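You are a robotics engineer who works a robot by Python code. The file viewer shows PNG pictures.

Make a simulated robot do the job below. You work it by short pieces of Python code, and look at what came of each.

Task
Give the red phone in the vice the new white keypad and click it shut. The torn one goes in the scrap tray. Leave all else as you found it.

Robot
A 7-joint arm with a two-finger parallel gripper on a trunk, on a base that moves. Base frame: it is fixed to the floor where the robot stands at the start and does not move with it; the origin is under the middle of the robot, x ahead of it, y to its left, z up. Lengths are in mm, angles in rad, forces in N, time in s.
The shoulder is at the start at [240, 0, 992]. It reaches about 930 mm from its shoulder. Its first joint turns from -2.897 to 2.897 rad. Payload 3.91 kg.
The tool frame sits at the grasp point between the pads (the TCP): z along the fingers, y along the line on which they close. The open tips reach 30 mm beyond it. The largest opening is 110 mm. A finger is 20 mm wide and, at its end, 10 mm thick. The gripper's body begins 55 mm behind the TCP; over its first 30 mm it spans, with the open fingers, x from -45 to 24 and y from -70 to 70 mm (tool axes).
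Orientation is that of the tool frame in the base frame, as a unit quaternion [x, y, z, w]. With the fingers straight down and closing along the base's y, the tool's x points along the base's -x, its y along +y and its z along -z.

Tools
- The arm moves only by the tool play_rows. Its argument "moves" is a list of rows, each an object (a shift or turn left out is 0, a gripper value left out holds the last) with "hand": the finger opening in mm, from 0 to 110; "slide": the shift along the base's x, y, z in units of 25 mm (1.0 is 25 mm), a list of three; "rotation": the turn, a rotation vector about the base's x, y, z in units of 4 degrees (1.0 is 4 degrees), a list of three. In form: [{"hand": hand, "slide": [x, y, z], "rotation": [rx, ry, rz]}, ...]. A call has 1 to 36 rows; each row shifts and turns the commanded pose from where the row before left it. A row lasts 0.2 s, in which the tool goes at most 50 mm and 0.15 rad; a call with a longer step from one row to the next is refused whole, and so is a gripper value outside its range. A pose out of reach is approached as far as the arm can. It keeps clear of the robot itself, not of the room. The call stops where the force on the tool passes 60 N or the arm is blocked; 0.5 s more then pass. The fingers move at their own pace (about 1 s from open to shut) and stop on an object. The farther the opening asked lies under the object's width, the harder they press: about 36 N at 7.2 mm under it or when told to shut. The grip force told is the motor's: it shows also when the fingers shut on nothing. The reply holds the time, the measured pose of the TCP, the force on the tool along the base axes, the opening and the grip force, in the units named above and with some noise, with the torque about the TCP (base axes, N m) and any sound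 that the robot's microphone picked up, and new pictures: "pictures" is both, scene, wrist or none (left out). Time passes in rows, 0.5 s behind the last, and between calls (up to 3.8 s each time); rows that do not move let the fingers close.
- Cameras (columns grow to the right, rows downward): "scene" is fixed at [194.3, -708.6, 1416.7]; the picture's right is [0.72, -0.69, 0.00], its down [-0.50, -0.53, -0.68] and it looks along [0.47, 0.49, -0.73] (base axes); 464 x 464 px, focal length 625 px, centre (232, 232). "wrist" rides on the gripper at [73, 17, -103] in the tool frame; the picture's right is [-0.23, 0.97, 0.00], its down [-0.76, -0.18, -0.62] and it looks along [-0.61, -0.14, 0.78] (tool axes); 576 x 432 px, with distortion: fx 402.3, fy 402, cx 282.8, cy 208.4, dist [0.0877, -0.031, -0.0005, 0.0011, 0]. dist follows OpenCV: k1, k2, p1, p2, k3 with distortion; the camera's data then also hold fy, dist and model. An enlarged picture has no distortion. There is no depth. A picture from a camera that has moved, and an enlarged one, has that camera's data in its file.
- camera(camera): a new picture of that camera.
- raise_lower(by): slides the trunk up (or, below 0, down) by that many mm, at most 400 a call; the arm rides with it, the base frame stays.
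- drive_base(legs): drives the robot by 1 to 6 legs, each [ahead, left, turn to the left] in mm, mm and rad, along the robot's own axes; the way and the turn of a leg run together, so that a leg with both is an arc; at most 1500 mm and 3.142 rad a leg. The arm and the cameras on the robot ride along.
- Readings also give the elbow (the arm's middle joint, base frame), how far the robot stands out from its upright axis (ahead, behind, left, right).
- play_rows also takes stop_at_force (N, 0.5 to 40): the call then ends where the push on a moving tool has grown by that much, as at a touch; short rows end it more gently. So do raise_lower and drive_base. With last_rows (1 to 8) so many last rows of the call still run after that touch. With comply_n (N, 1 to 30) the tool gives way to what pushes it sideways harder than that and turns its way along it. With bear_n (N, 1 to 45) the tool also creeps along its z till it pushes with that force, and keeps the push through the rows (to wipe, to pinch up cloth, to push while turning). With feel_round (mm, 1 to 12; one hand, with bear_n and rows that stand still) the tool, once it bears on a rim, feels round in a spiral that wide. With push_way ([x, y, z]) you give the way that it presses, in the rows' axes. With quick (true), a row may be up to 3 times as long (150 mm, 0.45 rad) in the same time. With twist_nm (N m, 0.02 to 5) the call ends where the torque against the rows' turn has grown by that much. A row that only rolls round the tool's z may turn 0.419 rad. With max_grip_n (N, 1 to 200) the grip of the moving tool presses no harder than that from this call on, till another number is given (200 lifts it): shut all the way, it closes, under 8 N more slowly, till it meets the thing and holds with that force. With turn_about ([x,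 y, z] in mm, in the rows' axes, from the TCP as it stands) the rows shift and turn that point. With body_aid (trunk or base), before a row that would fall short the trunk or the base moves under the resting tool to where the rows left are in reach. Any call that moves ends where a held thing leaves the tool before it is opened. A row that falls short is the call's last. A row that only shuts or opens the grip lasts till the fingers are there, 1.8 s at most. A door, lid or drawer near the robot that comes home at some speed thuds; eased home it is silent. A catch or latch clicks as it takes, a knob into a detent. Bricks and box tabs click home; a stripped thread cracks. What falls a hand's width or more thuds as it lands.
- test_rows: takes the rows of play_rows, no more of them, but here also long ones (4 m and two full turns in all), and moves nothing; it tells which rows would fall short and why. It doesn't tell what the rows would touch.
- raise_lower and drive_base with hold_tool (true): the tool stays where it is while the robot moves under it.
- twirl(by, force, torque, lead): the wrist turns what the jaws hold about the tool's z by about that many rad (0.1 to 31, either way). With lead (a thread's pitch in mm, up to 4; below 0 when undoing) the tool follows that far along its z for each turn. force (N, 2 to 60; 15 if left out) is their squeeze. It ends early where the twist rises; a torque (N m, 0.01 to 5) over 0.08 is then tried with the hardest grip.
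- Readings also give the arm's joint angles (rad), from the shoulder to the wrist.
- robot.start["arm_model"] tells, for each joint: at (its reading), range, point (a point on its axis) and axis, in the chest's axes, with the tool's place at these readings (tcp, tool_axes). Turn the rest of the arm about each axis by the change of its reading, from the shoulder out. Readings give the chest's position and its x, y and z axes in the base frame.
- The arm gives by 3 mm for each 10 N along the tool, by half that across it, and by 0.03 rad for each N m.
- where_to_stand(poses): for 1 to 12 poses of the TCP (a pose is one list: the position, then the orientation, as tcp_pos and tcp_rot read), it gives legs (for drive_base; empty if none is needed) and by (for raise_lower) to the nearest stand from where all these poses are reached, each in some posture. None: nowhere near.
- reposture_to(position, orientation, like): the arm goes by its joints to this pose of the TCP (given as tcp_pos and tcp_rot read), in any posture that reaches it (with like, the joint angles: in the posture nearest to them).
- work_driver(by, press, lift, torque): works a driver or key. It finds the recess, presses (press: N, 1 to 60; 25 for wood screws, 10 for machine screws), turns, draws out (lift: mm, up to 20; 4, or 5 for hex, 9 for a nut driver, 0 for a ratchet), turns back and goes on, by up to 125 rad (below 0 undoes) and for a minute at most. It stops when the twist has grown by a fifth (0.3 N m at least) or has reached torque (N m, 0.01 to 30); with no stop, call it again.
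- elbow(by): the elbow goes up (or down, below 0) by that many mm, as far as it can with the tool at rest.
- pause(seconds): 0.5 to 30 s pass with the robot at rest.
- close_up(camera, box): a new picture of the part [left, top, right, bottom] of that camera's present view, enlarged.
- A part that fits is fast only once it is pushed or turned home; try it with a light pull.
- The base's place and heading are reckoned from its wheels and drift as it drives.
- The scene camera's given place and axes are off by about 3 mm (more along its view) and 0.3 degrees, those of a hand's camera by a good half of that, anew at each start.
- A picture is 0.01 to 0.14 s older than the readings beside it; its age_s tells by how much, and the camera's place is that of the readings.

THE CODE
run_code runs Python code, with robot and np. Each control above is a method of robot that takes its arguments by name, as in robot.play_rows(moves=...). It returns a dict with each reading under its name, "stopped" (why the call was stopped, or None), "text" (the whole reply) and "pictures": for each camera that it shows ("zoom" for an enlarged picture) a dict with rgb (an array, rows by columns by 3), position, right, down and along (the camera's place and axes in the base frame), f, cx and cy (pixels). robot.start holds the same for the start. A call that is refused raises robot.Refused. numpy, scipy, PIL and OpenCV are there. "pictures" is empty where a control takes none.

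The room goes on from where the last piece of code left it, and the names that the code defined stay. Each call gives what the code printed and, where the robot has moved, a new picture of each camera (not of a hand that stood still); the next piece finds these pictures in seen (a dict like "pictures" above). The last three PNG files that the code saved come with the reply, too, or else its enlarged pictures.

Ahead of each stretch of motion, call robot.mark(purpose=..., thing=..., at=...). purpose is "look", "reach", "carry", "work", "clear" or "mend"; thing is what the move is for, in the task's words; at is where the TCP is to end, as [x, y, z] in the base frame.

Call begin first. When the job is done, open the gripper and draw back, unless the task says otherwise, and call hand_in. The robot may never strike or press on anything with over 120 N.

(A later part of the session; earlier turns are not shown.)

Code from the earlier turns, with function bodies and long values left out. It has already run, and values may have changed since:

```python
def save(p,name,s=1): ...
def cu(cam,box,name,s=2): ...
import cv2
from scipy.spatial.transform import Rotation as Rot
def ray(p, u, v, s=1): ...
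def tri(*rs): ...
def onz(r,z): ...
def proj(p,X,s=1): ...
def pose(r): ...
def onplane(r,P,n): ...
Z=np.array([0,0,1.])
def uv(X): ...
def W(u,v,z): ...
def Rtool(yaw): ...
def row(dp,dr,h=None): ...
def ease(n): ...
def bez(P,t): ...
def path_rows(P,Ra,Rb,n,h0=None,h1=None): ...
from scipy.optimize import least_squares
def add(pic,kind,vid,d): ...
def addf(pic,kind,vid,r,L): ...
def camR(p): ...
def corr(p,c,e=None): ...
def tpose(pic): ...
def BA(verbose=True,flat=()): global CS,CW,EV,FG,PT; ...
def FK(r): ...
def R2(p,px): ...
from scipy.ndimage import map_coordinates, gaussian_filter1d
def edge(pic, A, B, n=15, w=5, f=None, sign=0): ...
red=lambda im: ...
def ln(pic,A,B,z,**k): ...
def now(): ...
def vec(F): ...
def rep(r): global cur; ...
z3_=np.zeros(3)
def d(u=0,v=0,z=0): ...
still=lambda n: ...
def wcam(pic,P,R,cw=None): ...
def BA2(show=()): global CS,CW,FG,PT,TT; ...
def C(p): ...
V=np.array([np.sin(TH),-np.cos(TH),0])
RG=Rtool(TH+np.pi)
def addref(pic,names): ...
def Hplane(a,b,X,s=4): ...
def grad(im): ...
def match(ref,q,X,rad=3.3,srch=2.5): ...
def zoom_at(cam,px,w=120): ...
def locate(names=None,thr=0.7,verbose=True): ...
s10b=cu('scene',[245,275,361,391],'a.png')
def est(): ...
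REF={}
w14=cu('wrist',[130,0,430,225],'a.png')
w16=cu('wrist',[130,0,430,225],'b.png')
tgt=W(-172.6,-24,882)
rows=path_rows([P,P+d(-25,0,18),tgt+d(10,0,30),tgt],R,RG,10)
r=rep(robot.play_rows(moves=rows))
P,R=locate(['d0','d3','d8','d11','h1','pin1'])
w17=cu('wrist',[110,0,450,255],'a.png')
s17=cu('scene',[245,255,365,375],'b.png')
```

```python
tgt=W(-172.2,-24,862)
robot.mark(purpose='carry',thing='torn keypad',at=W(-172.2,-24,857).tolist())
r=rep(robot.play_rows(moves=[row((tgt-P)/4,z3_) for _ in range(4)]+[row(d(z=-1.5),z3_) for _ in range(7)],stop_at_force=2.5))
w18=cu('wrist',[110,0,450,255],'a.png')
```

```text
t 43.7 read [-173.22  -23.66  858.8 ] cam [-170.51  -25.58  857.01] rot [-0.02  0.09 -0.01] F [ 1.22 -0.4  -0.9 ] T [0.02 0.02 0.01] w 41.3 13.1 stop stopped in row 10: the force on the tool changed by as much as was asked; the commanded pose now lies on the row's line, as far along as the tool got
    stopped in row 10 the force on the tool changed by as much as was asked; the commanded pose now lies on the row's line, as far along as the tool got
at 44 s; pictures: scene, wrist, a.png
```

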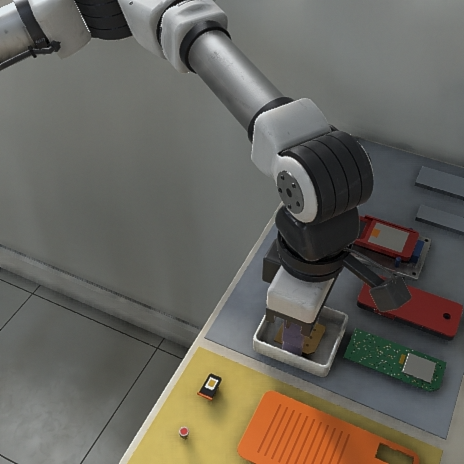

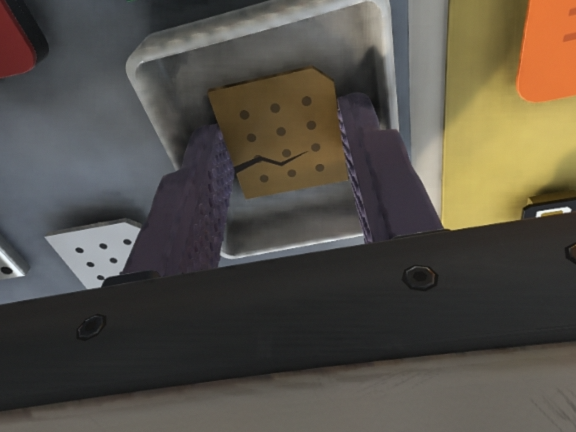

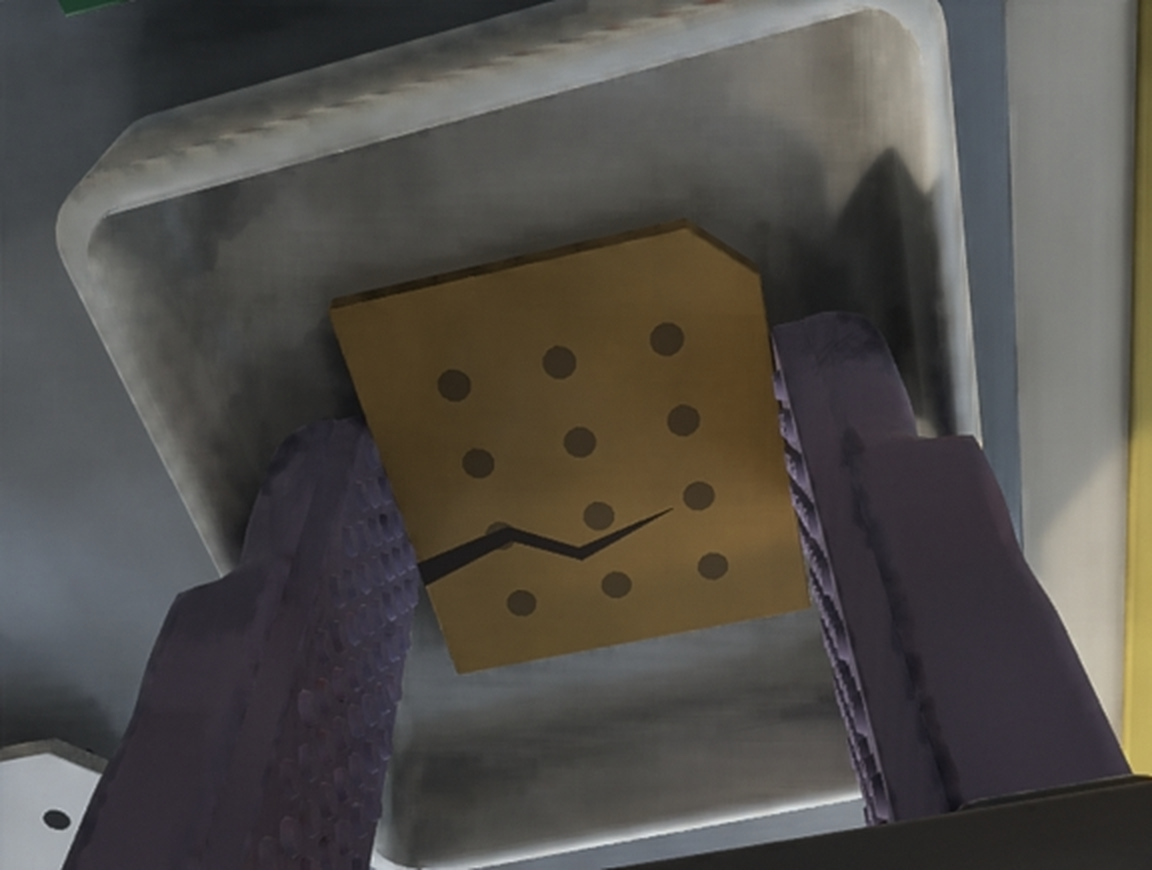

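```python
P,R=est()
robot.mark(purpose='clear',thing='torn keypad',at=(P+d(z=24)).tolist())
r=rep(robot.play_rows(moves=[row(z3_,z3_,45.5)]+[row(d(z=x),z3_) for x in (3,6,7,8)]))
P,R=est()
tgt=W(-84.82,-70.0,861.0)
rows=path_rows([P,P+d(0,0,22),tgt+d(z=55),tgt],R,RG,10,h1=52)
robot.mark(purpose='reach',thing='new white keypad',at=tgt.tolist())
r=rep(robot.play_rows(moves=rows))
P,R=locate()
w19=cu('wrist',[130,0,430,225],'a.png')
```

```text
t 45.4 read [-172.52  -23.83  882.1 ] cam [-171.36  -25.53  881.06] rot [0.03 0.07 0.09] F [0.19 0.07 0.1 ] T [ 0.01 -0.02  0.  ] w 45.3 0.1 stop None
t 47.6 read [-85.34 -70.52 862.  ] cam [-84.93 -70.92 860.97] rot [0.03 0.11 0.02] F [ 0.69  0.15 -1.3 ] T [-0.01 -0.03  0.01] w 52.4 0.0 stop None
h1(0.90 0.9) d3(0.99 0.3) d11(0.98 0.4) d8(0.98 0.3) d0(0.99 0.3) p5(0.77 0.3)
LOC [-85.41 -70.24 861.43] rot deg [0.06 0.03 0.13] shift [-0.27  0.48 -0.06]
at 48 s; pictures: scene, wrist, a.png
```

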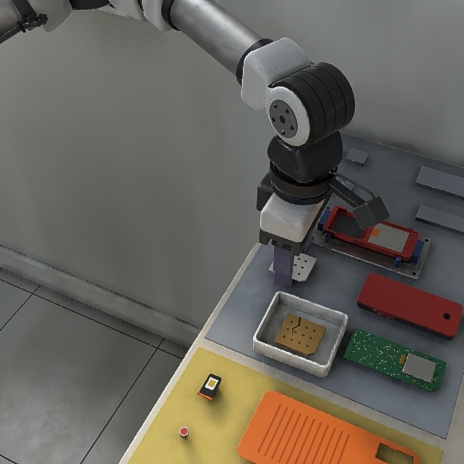

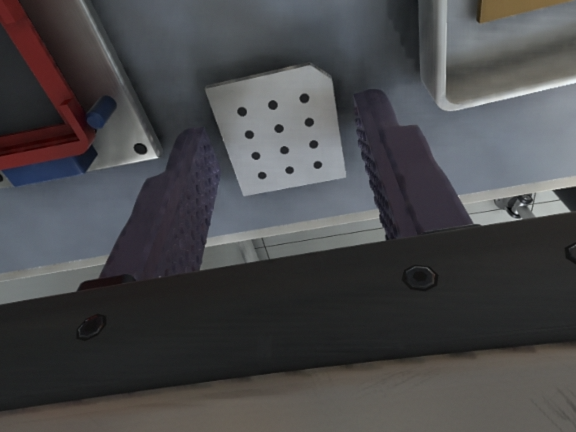

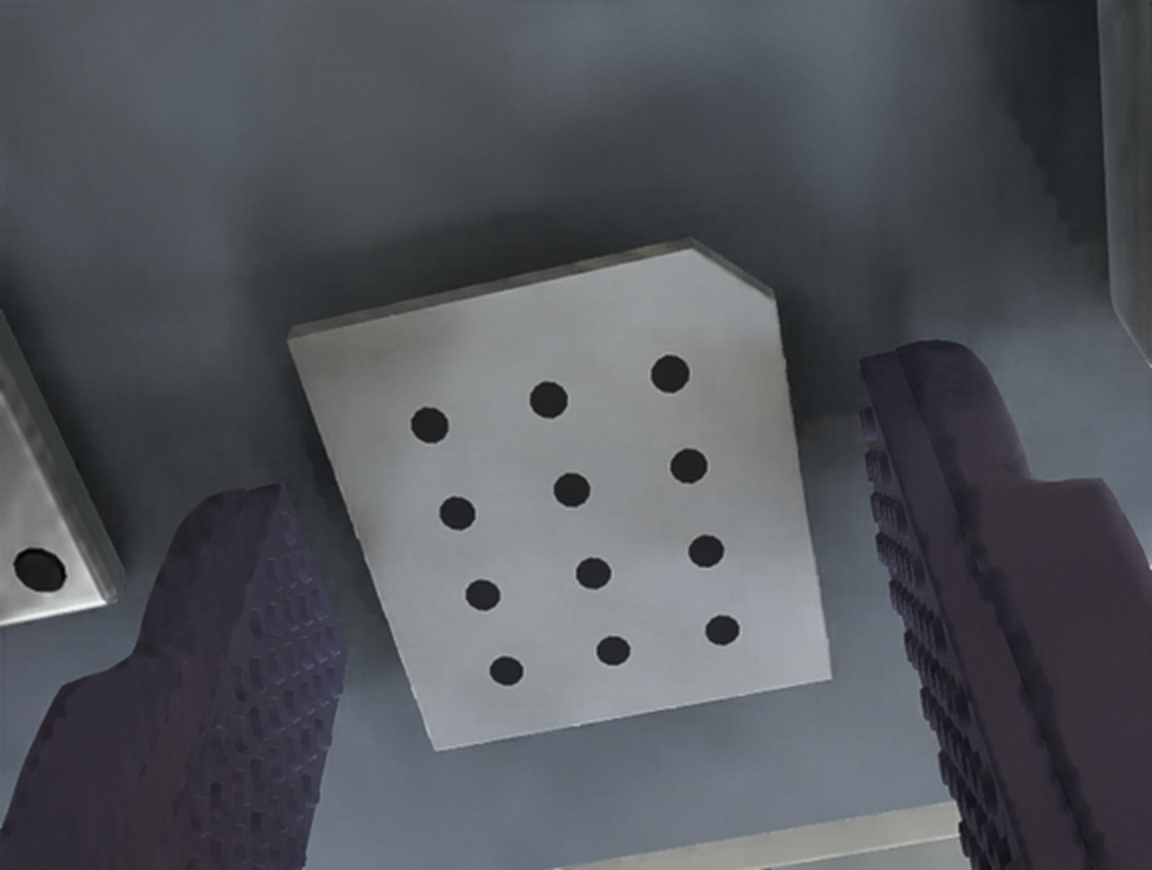

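```python
w19b=cu('wrist',[0,60,180,195],'d.png');addref(w19b,['p5','h1','pin1'])
r=rep(robot.play_rows(moves=[row(d(0.55,0.2,-0.75),z3_,47),row(z3_,z3_,32)]+still(2),max_grip_n=16))
KH=np.array([W(0.11+11.0*(1-i//4)-0.0012*(9.1*(i%4-1.5)),-28.1+9.1*(i%4-1.5),842.2) for i in range(12)]) # home of the dots
def dots(pic,guess,dark=True):
    g=pic['rgb'].astype(float).mean(2);out=[]
    for p in guess:
        for it in range(3):
            pts=[]
            for a in np.linspace(0,2*np.pi,32,endpoint=False):
                s=np.arange(3,26,.1);Q=p+s[:,None]*[np.cos(a),np.sin(a)]
                pr=gaussian_filter1d(map_coordinates(g,[Q[:,1],Q[:,0]],order=1,mode='nearest'),7,order=1);pts.append(Q[np.argmax(pr)])
            p=np.array(cv2.fitEllipse(np.array(pts,np.float32))[0])
        out.append(p)
    return np.array(out)
def keypad_in_hand(P0,R0_):
    # returns the tool pose at which the held keypad would be at home
    z=robot.close_up(camera='wrist',box=[195,70,375,205])['pictures']['zoom']
    px=dots(z,proj(wcam(z,P0,R0_),KH))
    ps=lambda x:(P0+x[:3],Rot.from_rotvec(x[3:]/1000)*R0_)
    s=least_squares(lambda x:np.r_[(proj(wcam(z,*ps(x)),KH)-px).ravel()/.25,x[3:5]/3],np.zeros(6))
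    P,R=ps(s.x);print('home pose',uv(P),vec(np.degrees((R*RG.inv()).as_rotvec())),'rms px',np.std(s.fun[:24])*.25);return P,R
P,R=est()
KHOME=keypad_in_hand(W(0.1,-27,870),R)
w20=cu('wrist',[130,0,430,225],'a.png')
```

```text
t 49.3 read [-85.47 -69.61 860.8 ] cam [-84.85 -71.01 859.75] rot [0.09 0.12 0.05] F [-0.46 -0.49  0.  ] T [-0.01 -0.    0.02] w 41.5 14.0 stop None
    mean force [-0.    0.2   0.17]
home pose [ -0.31 -26.3  869.24] [0.12 0.76 0.13] rms px 0.1671819956010576
at 49 s; pictures: scene, wrist, d.png, a.png
```

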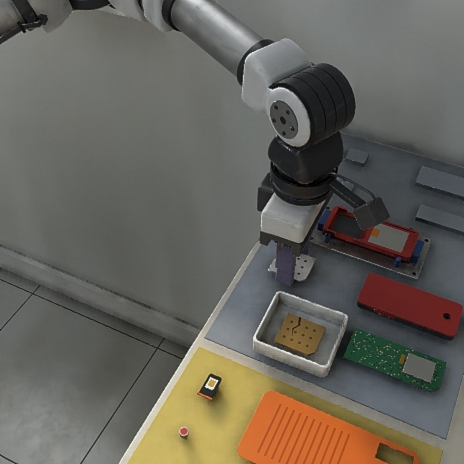

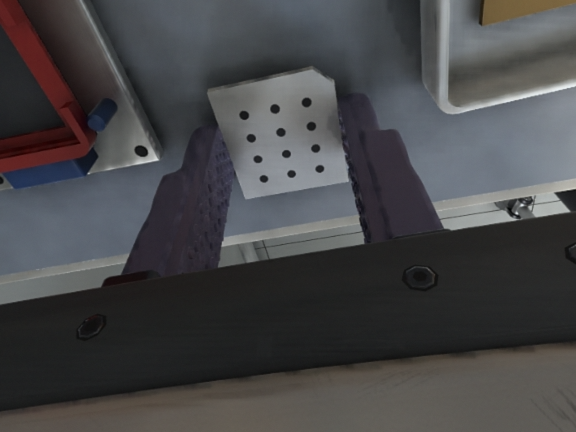

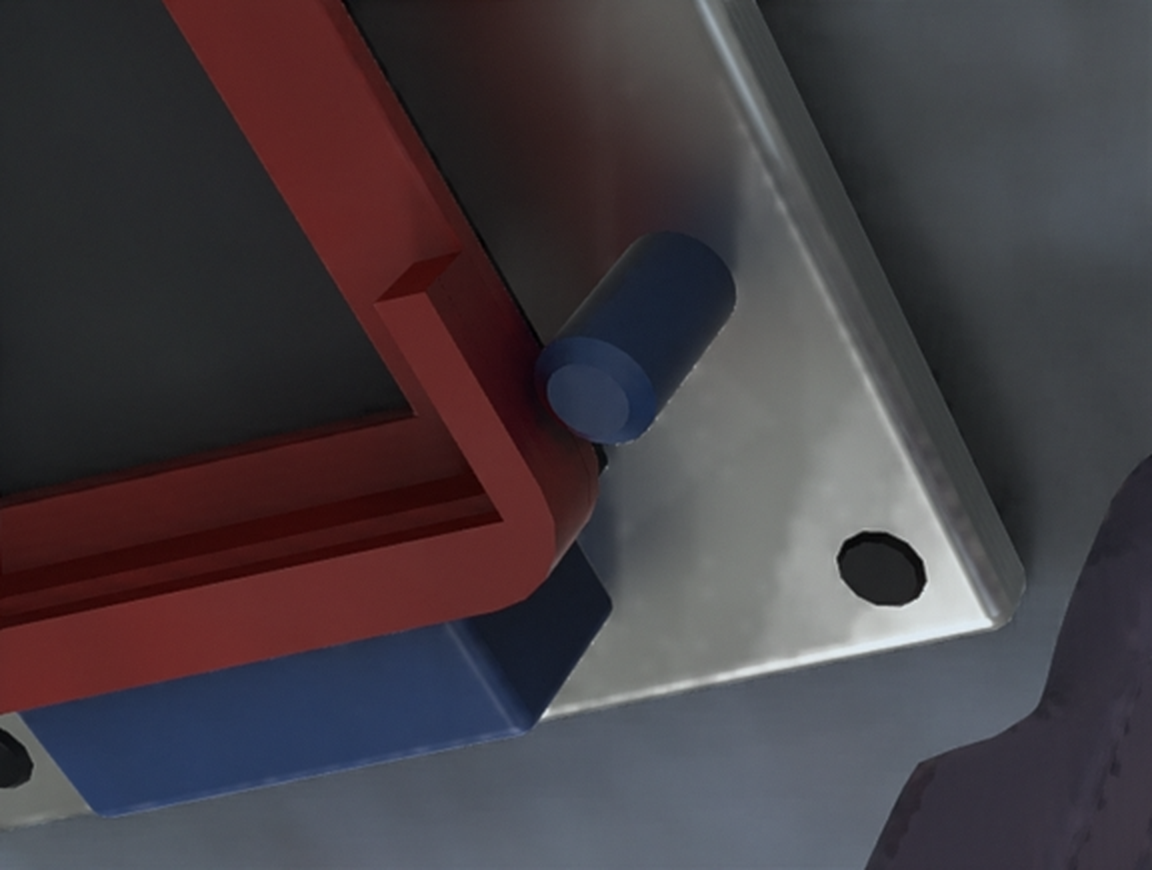

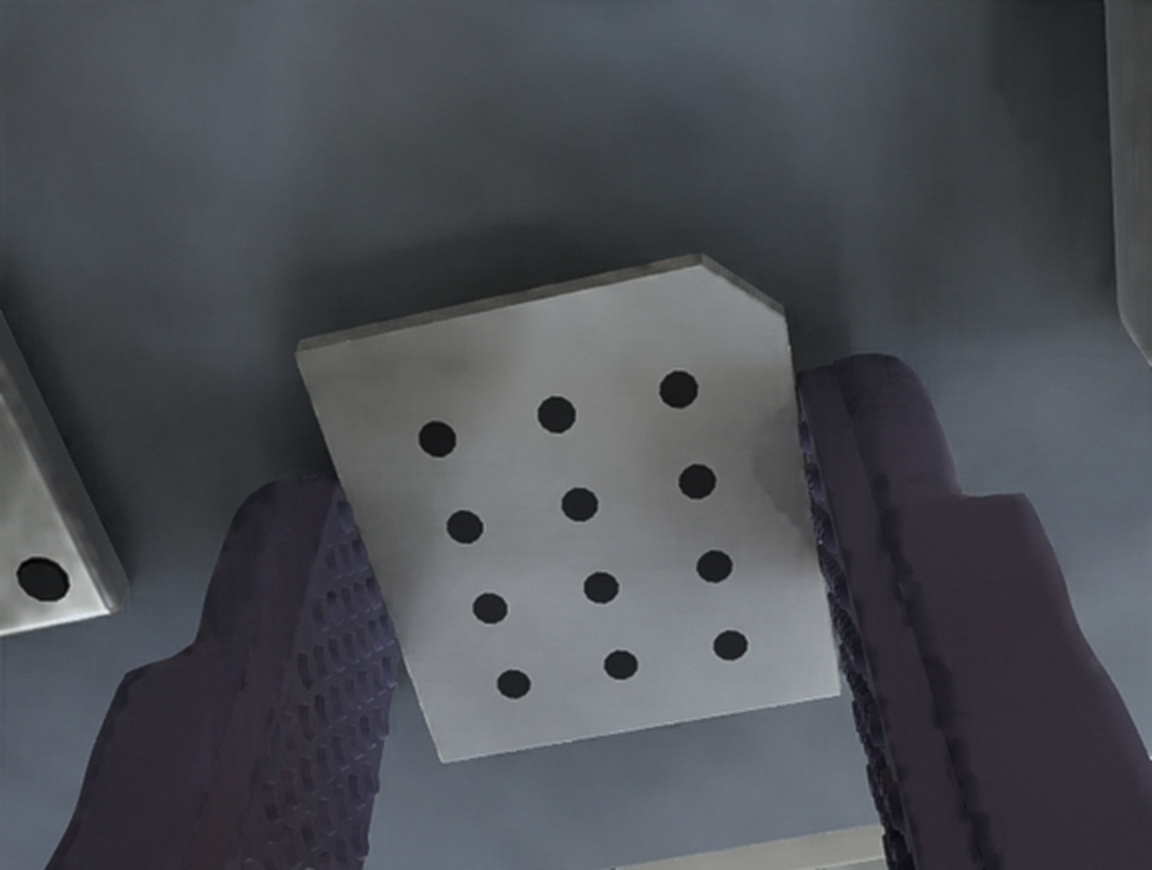

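```python
def pnp(z,X,P0,R0_,sig=3):
    px=dots(z,proj(wcam(z,P0,R0_),X))
    ps=lambda x:(P0+x[:3],Rot.from_rotvec(x[3:]/1000)*R0_)
    s=least_squares(lambda x:np.r_[(proj(wcam(z,*ps(x)),X)-px).ravel()/.25,x[3:5]/sig],np.zeros(6),loss='cauchy')
    P,R=ps(s.x);print('pose',uv(P),vec(np.degrees((R*RG.inv()).as_rotvec())),'centre in tool',R.inv().apply(KH.mean(0)-P),'rms px',np.std(s.fun[:-2])*.25);return P,R
ok=[0,2,3,4,6,7,8,10,11]
for z in (w14,w16,w19,w20): pnp(z,KH[ok],W(0.1,-27,870),RG,30)
P,R=locate(['h1','p5','pin1','d0','d3','d8','d11'])
save(w20,'a.png',.3)
```

```text
pose [  0.26 -26.72 870.05] [-0.23  0.32  0.05] centre in tool [-1.49  0.31 27.84] rms px 0.039424795817496194
pose [  0.17 -26.51 869.95] [-0.44 -0.18 -0.02] centre in tool [-1.81 -0.03 27.73] rms px 2.9778753204177444
pose [ -0.6  -27.24 870.59] [0.12 0.23 0.07] centre in tool [-0.79 -0.6  28.39] rms px 0.02249779839492664
pose [ -0.5  -26.33 869.24] [0.1  1.15 0.03] centre in tool [-1.72 -0.06 27.04] rms px 0.014972385614247644
h1(0.97 0.9) p5(0.98 0.1) pin1(0.95 0.5) d0(0.99 2.2) d3(0.98 0.5) d8(0.99 2.1) d11(0.98 0.8)
LOC [-84.92 -69.37 859.99] rot deg [0.09 0.06 0.57] shift [ 0.25  0.94 -0.29]
at 49 s; pictures: a.png
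```

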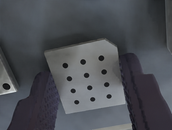

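```python
for n in ['d0','d3','d8','d11']: REF.pop(n)
def held_kp():
    z=robot.close_up(camera='wrist',box=[195,70,375,205])['pictures']['zoom']
    return pnp(z,KH,*KHOME,30)
KHOME=held_kp()
KC=KH.mean(0)
def err(P,R,H,Cn):
    # where the held part is, relative to its home (centre Cn)
    Q=R*H[1].inv();X=P+Q.apply(Cn-H[0]);e=vec(X-Cn);a=vec(np.degrees(Q.as_rotvec()))
    print('PART off home',e,'deg',a);return X-Cn,Q
P,R=est()
Rt=Rot.from_rotvec(np.radians(-0.5)*V)*KHOME[1]
tgt=KC+d(z=6.3)-(Rt*KHOME[1].inv()).apply(KC-KHOME[0])
rows=path_rows([P,P+d(z=55),tgt+d(z=30),tgt],R,Rt,12)
robot.mark(purpose='carry',thing='new white keypad',at=(tgt-d(z=6.3)).tolist())
r=rep(robot.play_rows(moves=rows))
KHOME=held_kp();P,R=locate();e,Q=err(P,R,KHOME,KC)
w21=cu('wrist',[130,0,430,225],'a.png')
s21=cu('scene',[308,188,386,266],'b.png')
```

```text
pose [ -0.5  -26.33 869.18] [0.13 1.18 0.04] centre in tool [-1.71 -0.06 26.99] rms px 0.02001387656001308
t 52.0 read [  0.04 -24.91 875.2 ] cam [  0.81 -26.68 874.73] rot [ 0.16  1.01 -0.07] F [-0.34  0.62 -0.4 ] T [0.03 0.01 0.01] w 41.5 14.0 stop None
pose [ -0.5  -26.33 869.18] [0.13 1.18 0.04] centre in tool [-1.7  -0.06 26.99] rms px 0.019147521946961503
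F3(0.98 0.4) E3(0.71 2.4) o1(0.98 0.3) o2(0.98 0.4) o3(0.98 0.4) o4(0.98 0.4) g1(0.98 0.1) g2(0.98 0.1) h2(0.93 0.4)
LOC [  0.61 -25.86 875.28] rot deg [ 0.18  0.97 -0.01] shift [ 0.19 -0.07  0.32]
PART off home [1.02 0.45 6.1 ] deg [ 0.05 -0.21 -0.06]
at 52 s; pictures: scene, wrist, a.png, b.png
```

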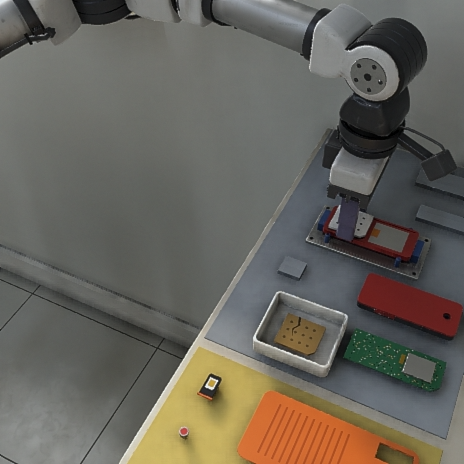

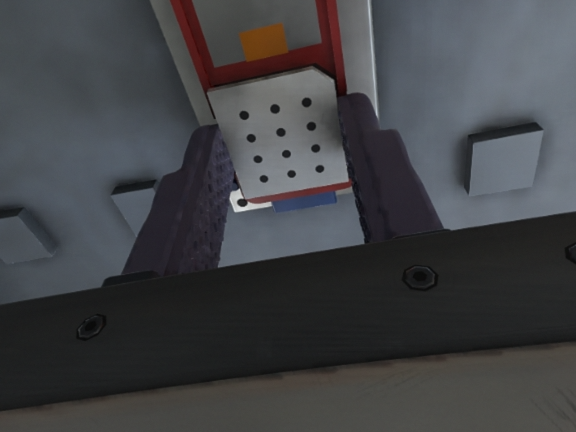

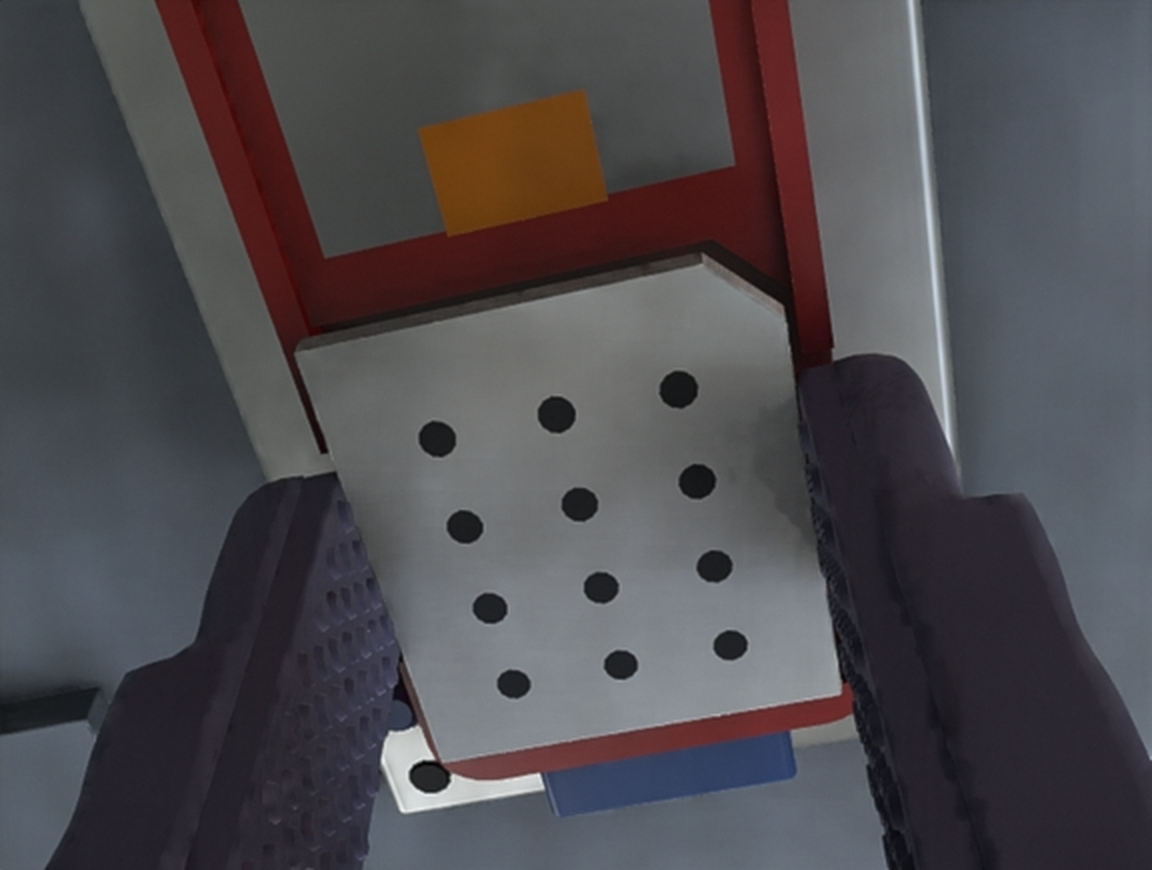

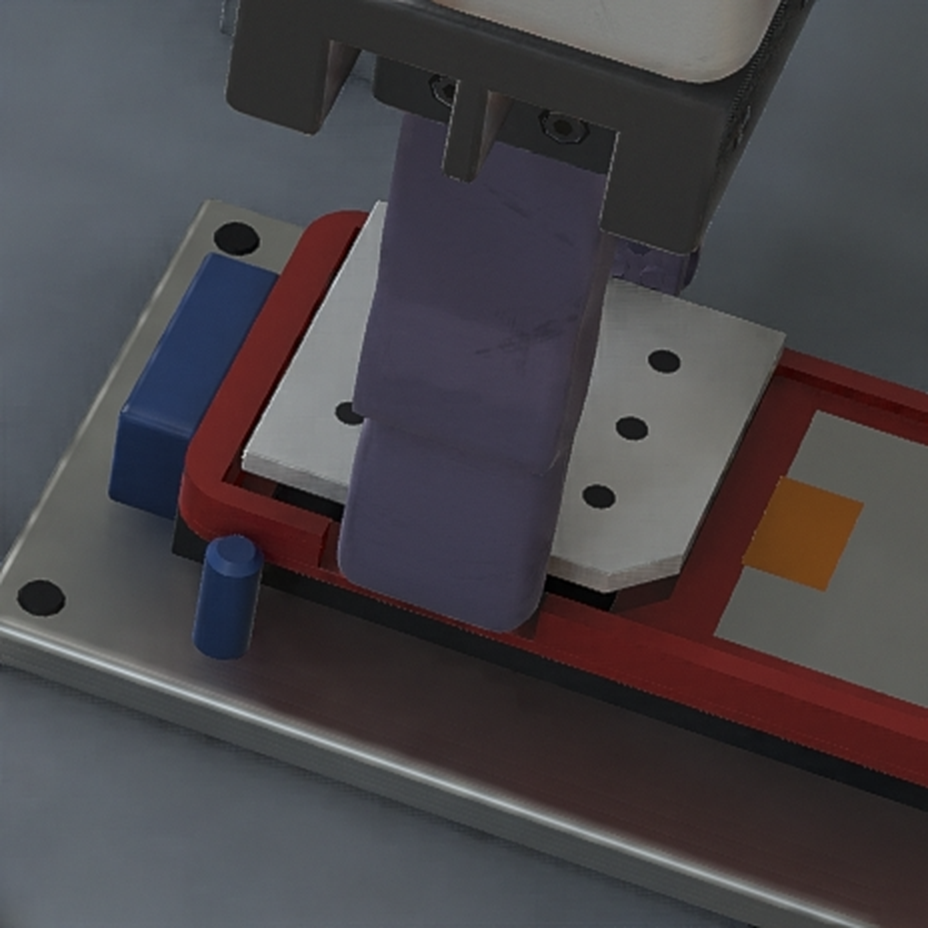

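```python
REF.pop('E3')
r=rep(robot.play_rows(moves=[row(d(-1.05,-0.45,-0.5),np.radians(0.05)*Z)]))
P,R=locate();e,Q=err(P,R,KHOME,KC)
save(w21,'a.png',.3)
```

```text
t 52.4 read [ -0.44 -24.77 875.3 ] cam [  0.7  -27.5  874.95] rot [ 0.15  1.11 -0.03] F [-0.38 -0.14 -0.3 ] T [-0.01 -0.   -0.02] w 41.5 13.4 stop None
F3(0.97 0.4) o1(0.99 0.4) o2(0.98 0.4) o3(0.98 0.5) o4(0.99 0.5) g1(0.99 0.2) g2(0.99 0.1) h2(0.92 0.3)
LOC [  0.09 -26.72 874.95] rot deg [ 0.16  1.   -0.  ] shift [-0.04 -0.58 -0.18]
PART off home [ 0.51 -0.4   5.77] deg [ 0.03 -0.18 -0.04]
at 52 s; pictures: scene, wrist, a.png
```

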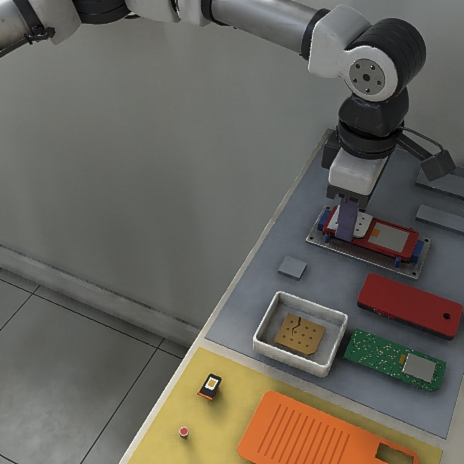

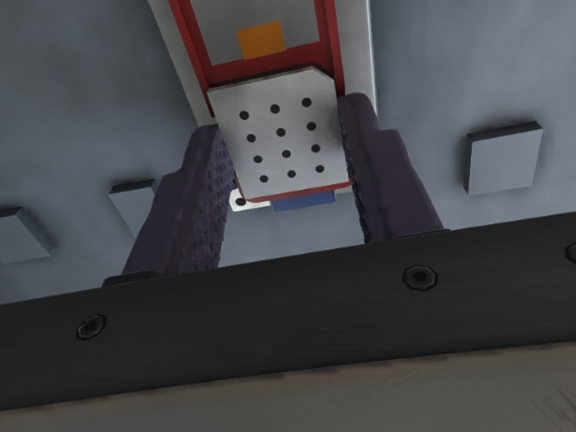

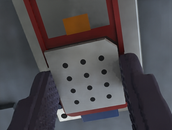

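```python
r=rep(robot.play_rows(moves=[row(d(-0.5,0.25,-0.4),z3_)]+[row(d(z=-0.9),z3_) for _ in range(9)],stop_at_force=3))
KHOME=held_kp();P,R=locate();e,Q=err(P,R,KHOME,KC)
w22=cu('wrist',[130,0,430,225],'a.png')
s22=cu('scene',[308,188,386,266],'b.png')
```

```text
t 54.0 read [ -1.97 -25.23 873.6 ] cam [ -1.04 -26.71 873.12] rot [ 0.14  1.06 -0.04] F [ 0.9  -0.41  0.1 ] T [-0.01 -0.01  0.01] w 41.5 14.2 stop stopped in row 6: the force on the tool changed by as much as was asked; the commanded pose now lies on the row's line, as far along as the tool got
    stopped in row 6 the force on the tool changed by as much as was asked; the commanded pose now lies on the row's line, as far along as the tool got
pose [ -0.51 -26.33 869.17] [0.14 1.18 0.04] centre in tool [-1.7  -0.06 26.98] rms px 0.022248983458422605
F3(0.97 0.4) o1(0.99 0.4) o2(0.99 0.2) o3(0.98 0.3) o4(0.99 0.2) g1(0.98 0.1) g2(0.98 0.2) h2(0.87 0.7)
LOC [ -0.75 -26.21 873.42] rot deg [0.15 0.99 0.02] shift [ 0.75 -0.24  0.06]
PART off home [-0.34  0.12  4.25] deg [ 0.01 -0.19 -0.02]
at 54 s; pictures: scene, wrist, a.png, b.png
```

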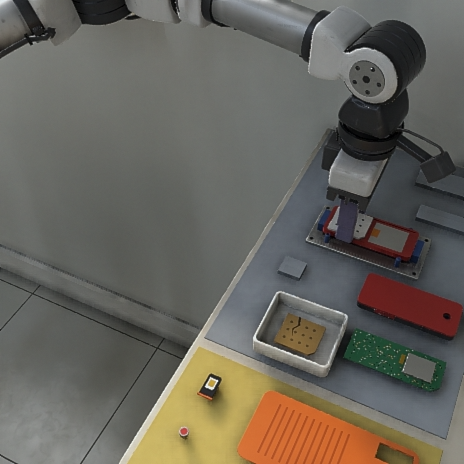

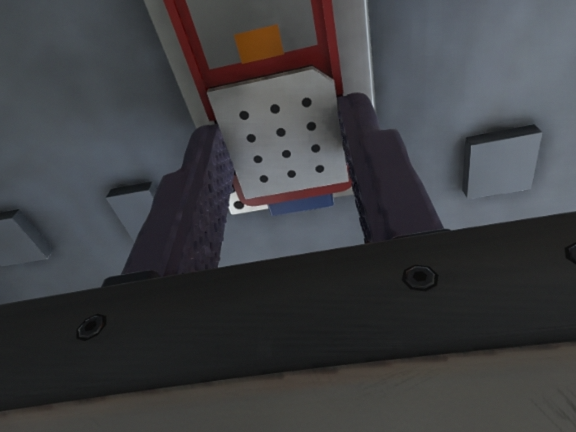

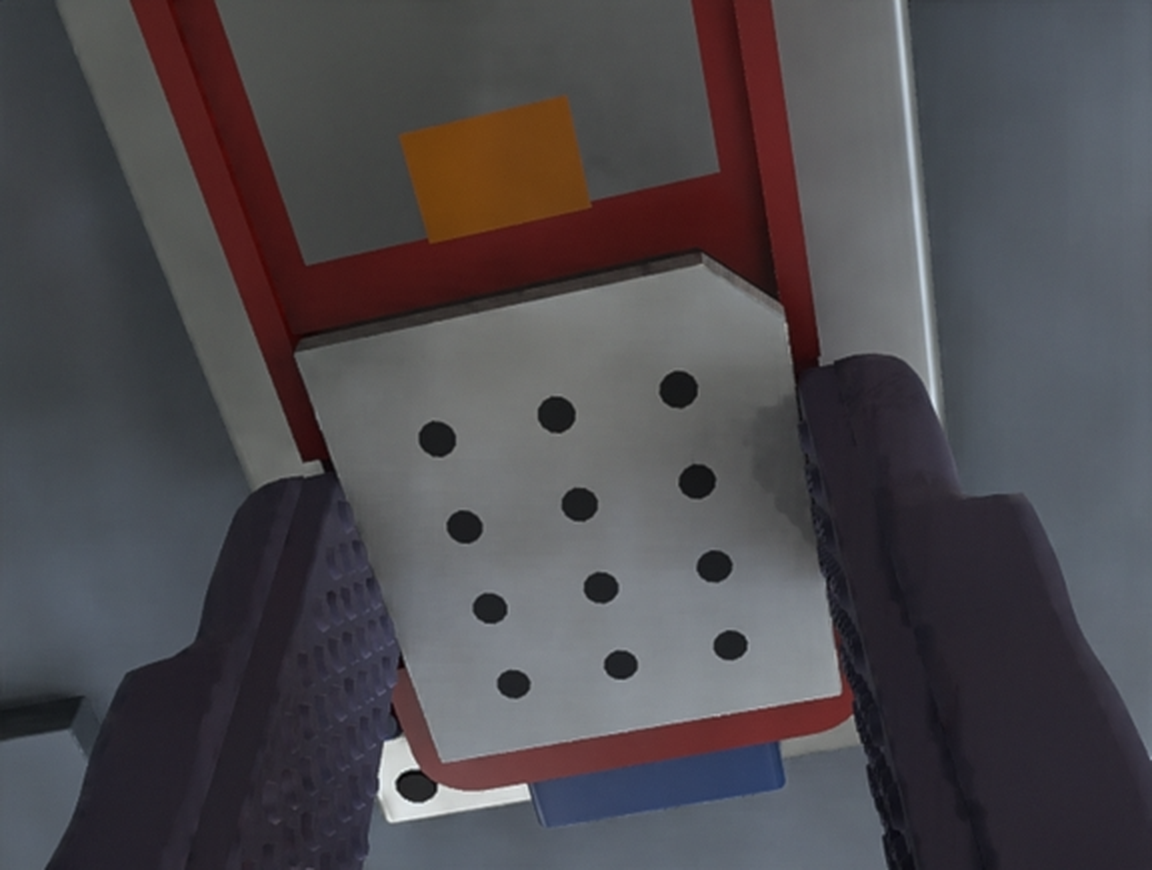

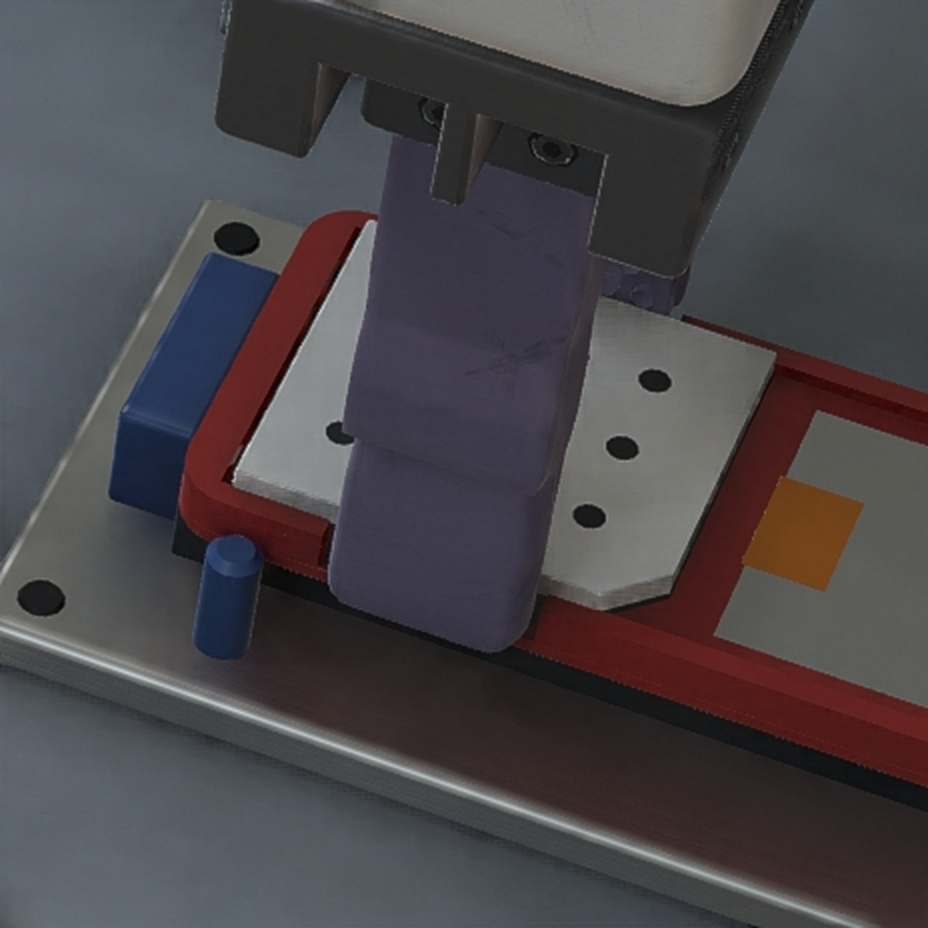

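```python
r=rep(robot.play_rows(moves=[row(d(0.3,-0.05,-0.15),z3_),row(d(0.3,-0.05,-0.15),z3_),row(d(0,0,-0.4),z3_)]+[row(d(z=-0.8),z3_) for _ in range(8)],stop_at_force=3.5))
KHOME=held_kp();P,R=locate();e,Q=err(P,R,KHOME,KC)
w22=cu('wrist',[130,0,430,225],'a.png')
s22=cu('scene',[308,188,386,266],'b.png')
```

```text
t 56.6 read [ -0.36 -26.13 871.  ] cam [  0.4  -27.98 869.84] rot [ 0.08  1.03 -0.07] F [ 0.07 -0.19  0.9 ] T [-0.05 -0.01  0.01] w 41.5 13.8 stop stopped in row 10: the force on the tool changed by as much as was asked; the commanded pose now lies on the row's line, as far along as the tool got
    stopped in row 10 the force on the tool changed by as much as was asked; the commanded pose now lies on the row's line, as far along as the tool got
pose [ -0.5  -26.34 869.17] [0.13 1.19 0.03] centre in tool [-1.7  -0.06 26.98] rms px 0.01813461430503936
F3(0.97 0.4) o1(0.99 0.3) o2(0.98 0.4) o3(0.99 0.3) o4(0.99 0.4) g1(0.98 0.2) g2(0.98 0.1) h2(0.82 0.6)
LOC [ -0.13 -26.62 870.05] rot deg [0.13 0.97 0.02] shift [-0.15  0.44 -0.37]
PART off home [ 0.28 -0.28  0.87] deg [-0.01 -0.21 -0.01]
at 57 s; pictures: scene, wrist, a.png, b.png
```

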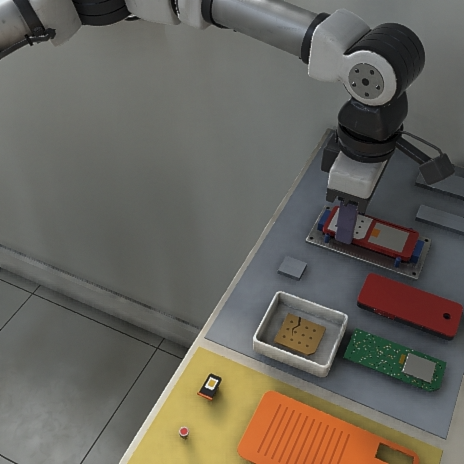

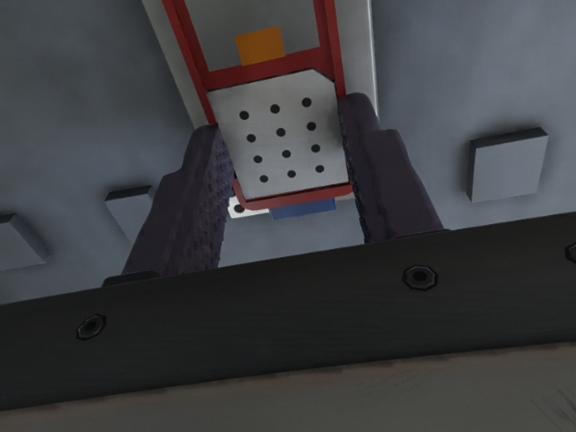

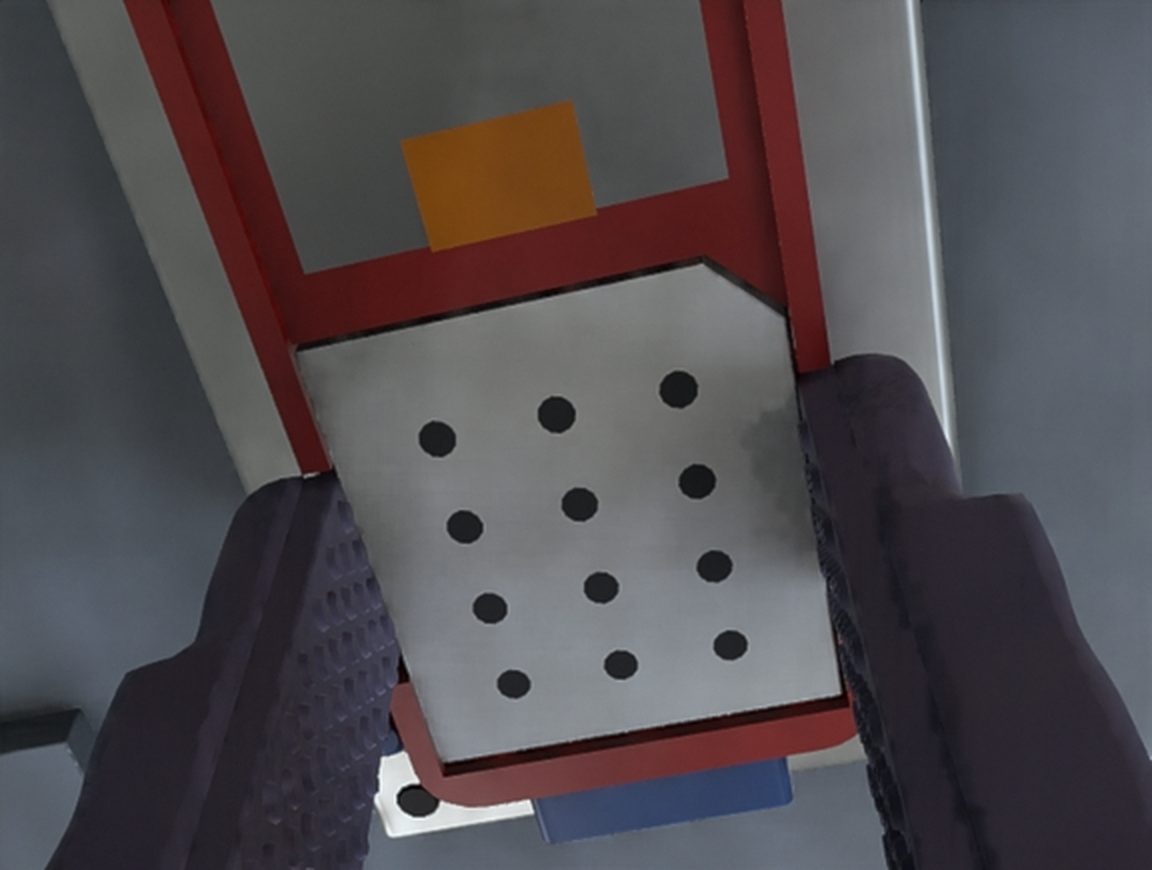

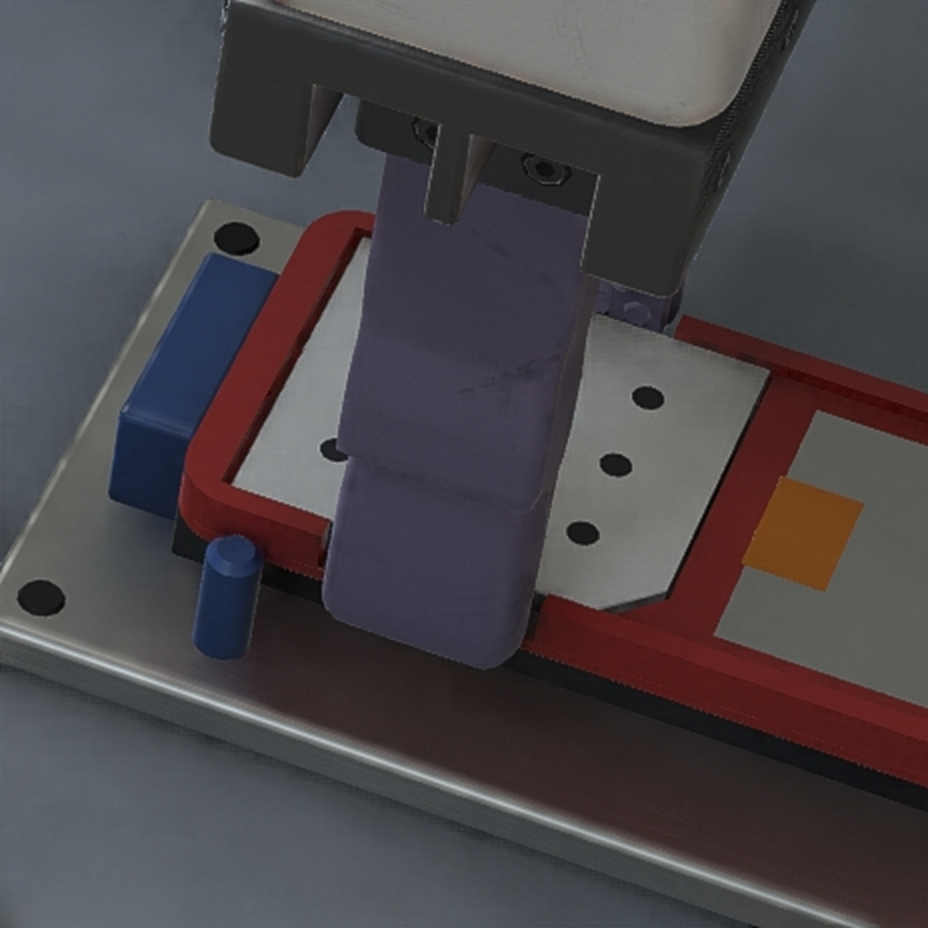

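```python
robot.mark(purpose='clear',thing='new white keypad',at=(P+d(z=20)).tolist())
r=rep(robot.play_rows(moves=[row(z3_,z3_,51)]))
P,R=locate()
z=robot.close_up(camera='wrist',box=[195,70,375,205])['pictures']['zoom'];H=pnp(z,KH,P,R,30);e,Q=err(P,R,H,KC)
w23=cu('wrist',[130,0,430,225],'a.png')
s23=cu('scene',[308,188,386,266],'b.png')
```

```text
t 57.3 read [ -0.45 -26.16 871.  ] cam [  0.41 -27.99 869.84] rot [ 0.09  1.03 -0.08] F [-0.25 -0.2   0.4 ] T [0.02 0.02 0.01] w 51.3 0.1 stop None
    mean force [-0.41  0.13  0.26]
pin3(0.72 0.5) F3(0.97 0.4) o1(0.98 0.3) o2(0.98 0.4) o3(0.98 0.4) o4(0.98 0.3) g1(0.99 0.1) g2(0.98 0.1) n3(0.76 0.3) p5(0.90 0.6) h2(0.81 0.3)
LOC [ -0.19 -26.65 870.  ] rot deg [0.12 0.98 0.02] shift [-0.17  0.42 -0.42]
pose [ -0.5  -26.34 870.02] [ 0.19  1.05 -0.01] centre in tool [-1.67 -0.09 27.83] rms px 0.019368507663694016
PART off home [ 0.26 -0.28 -0.02] deg [-0.07 -0.07  0.03]
at 57 s; pictures: scene, wrist, a.png, b.png
```

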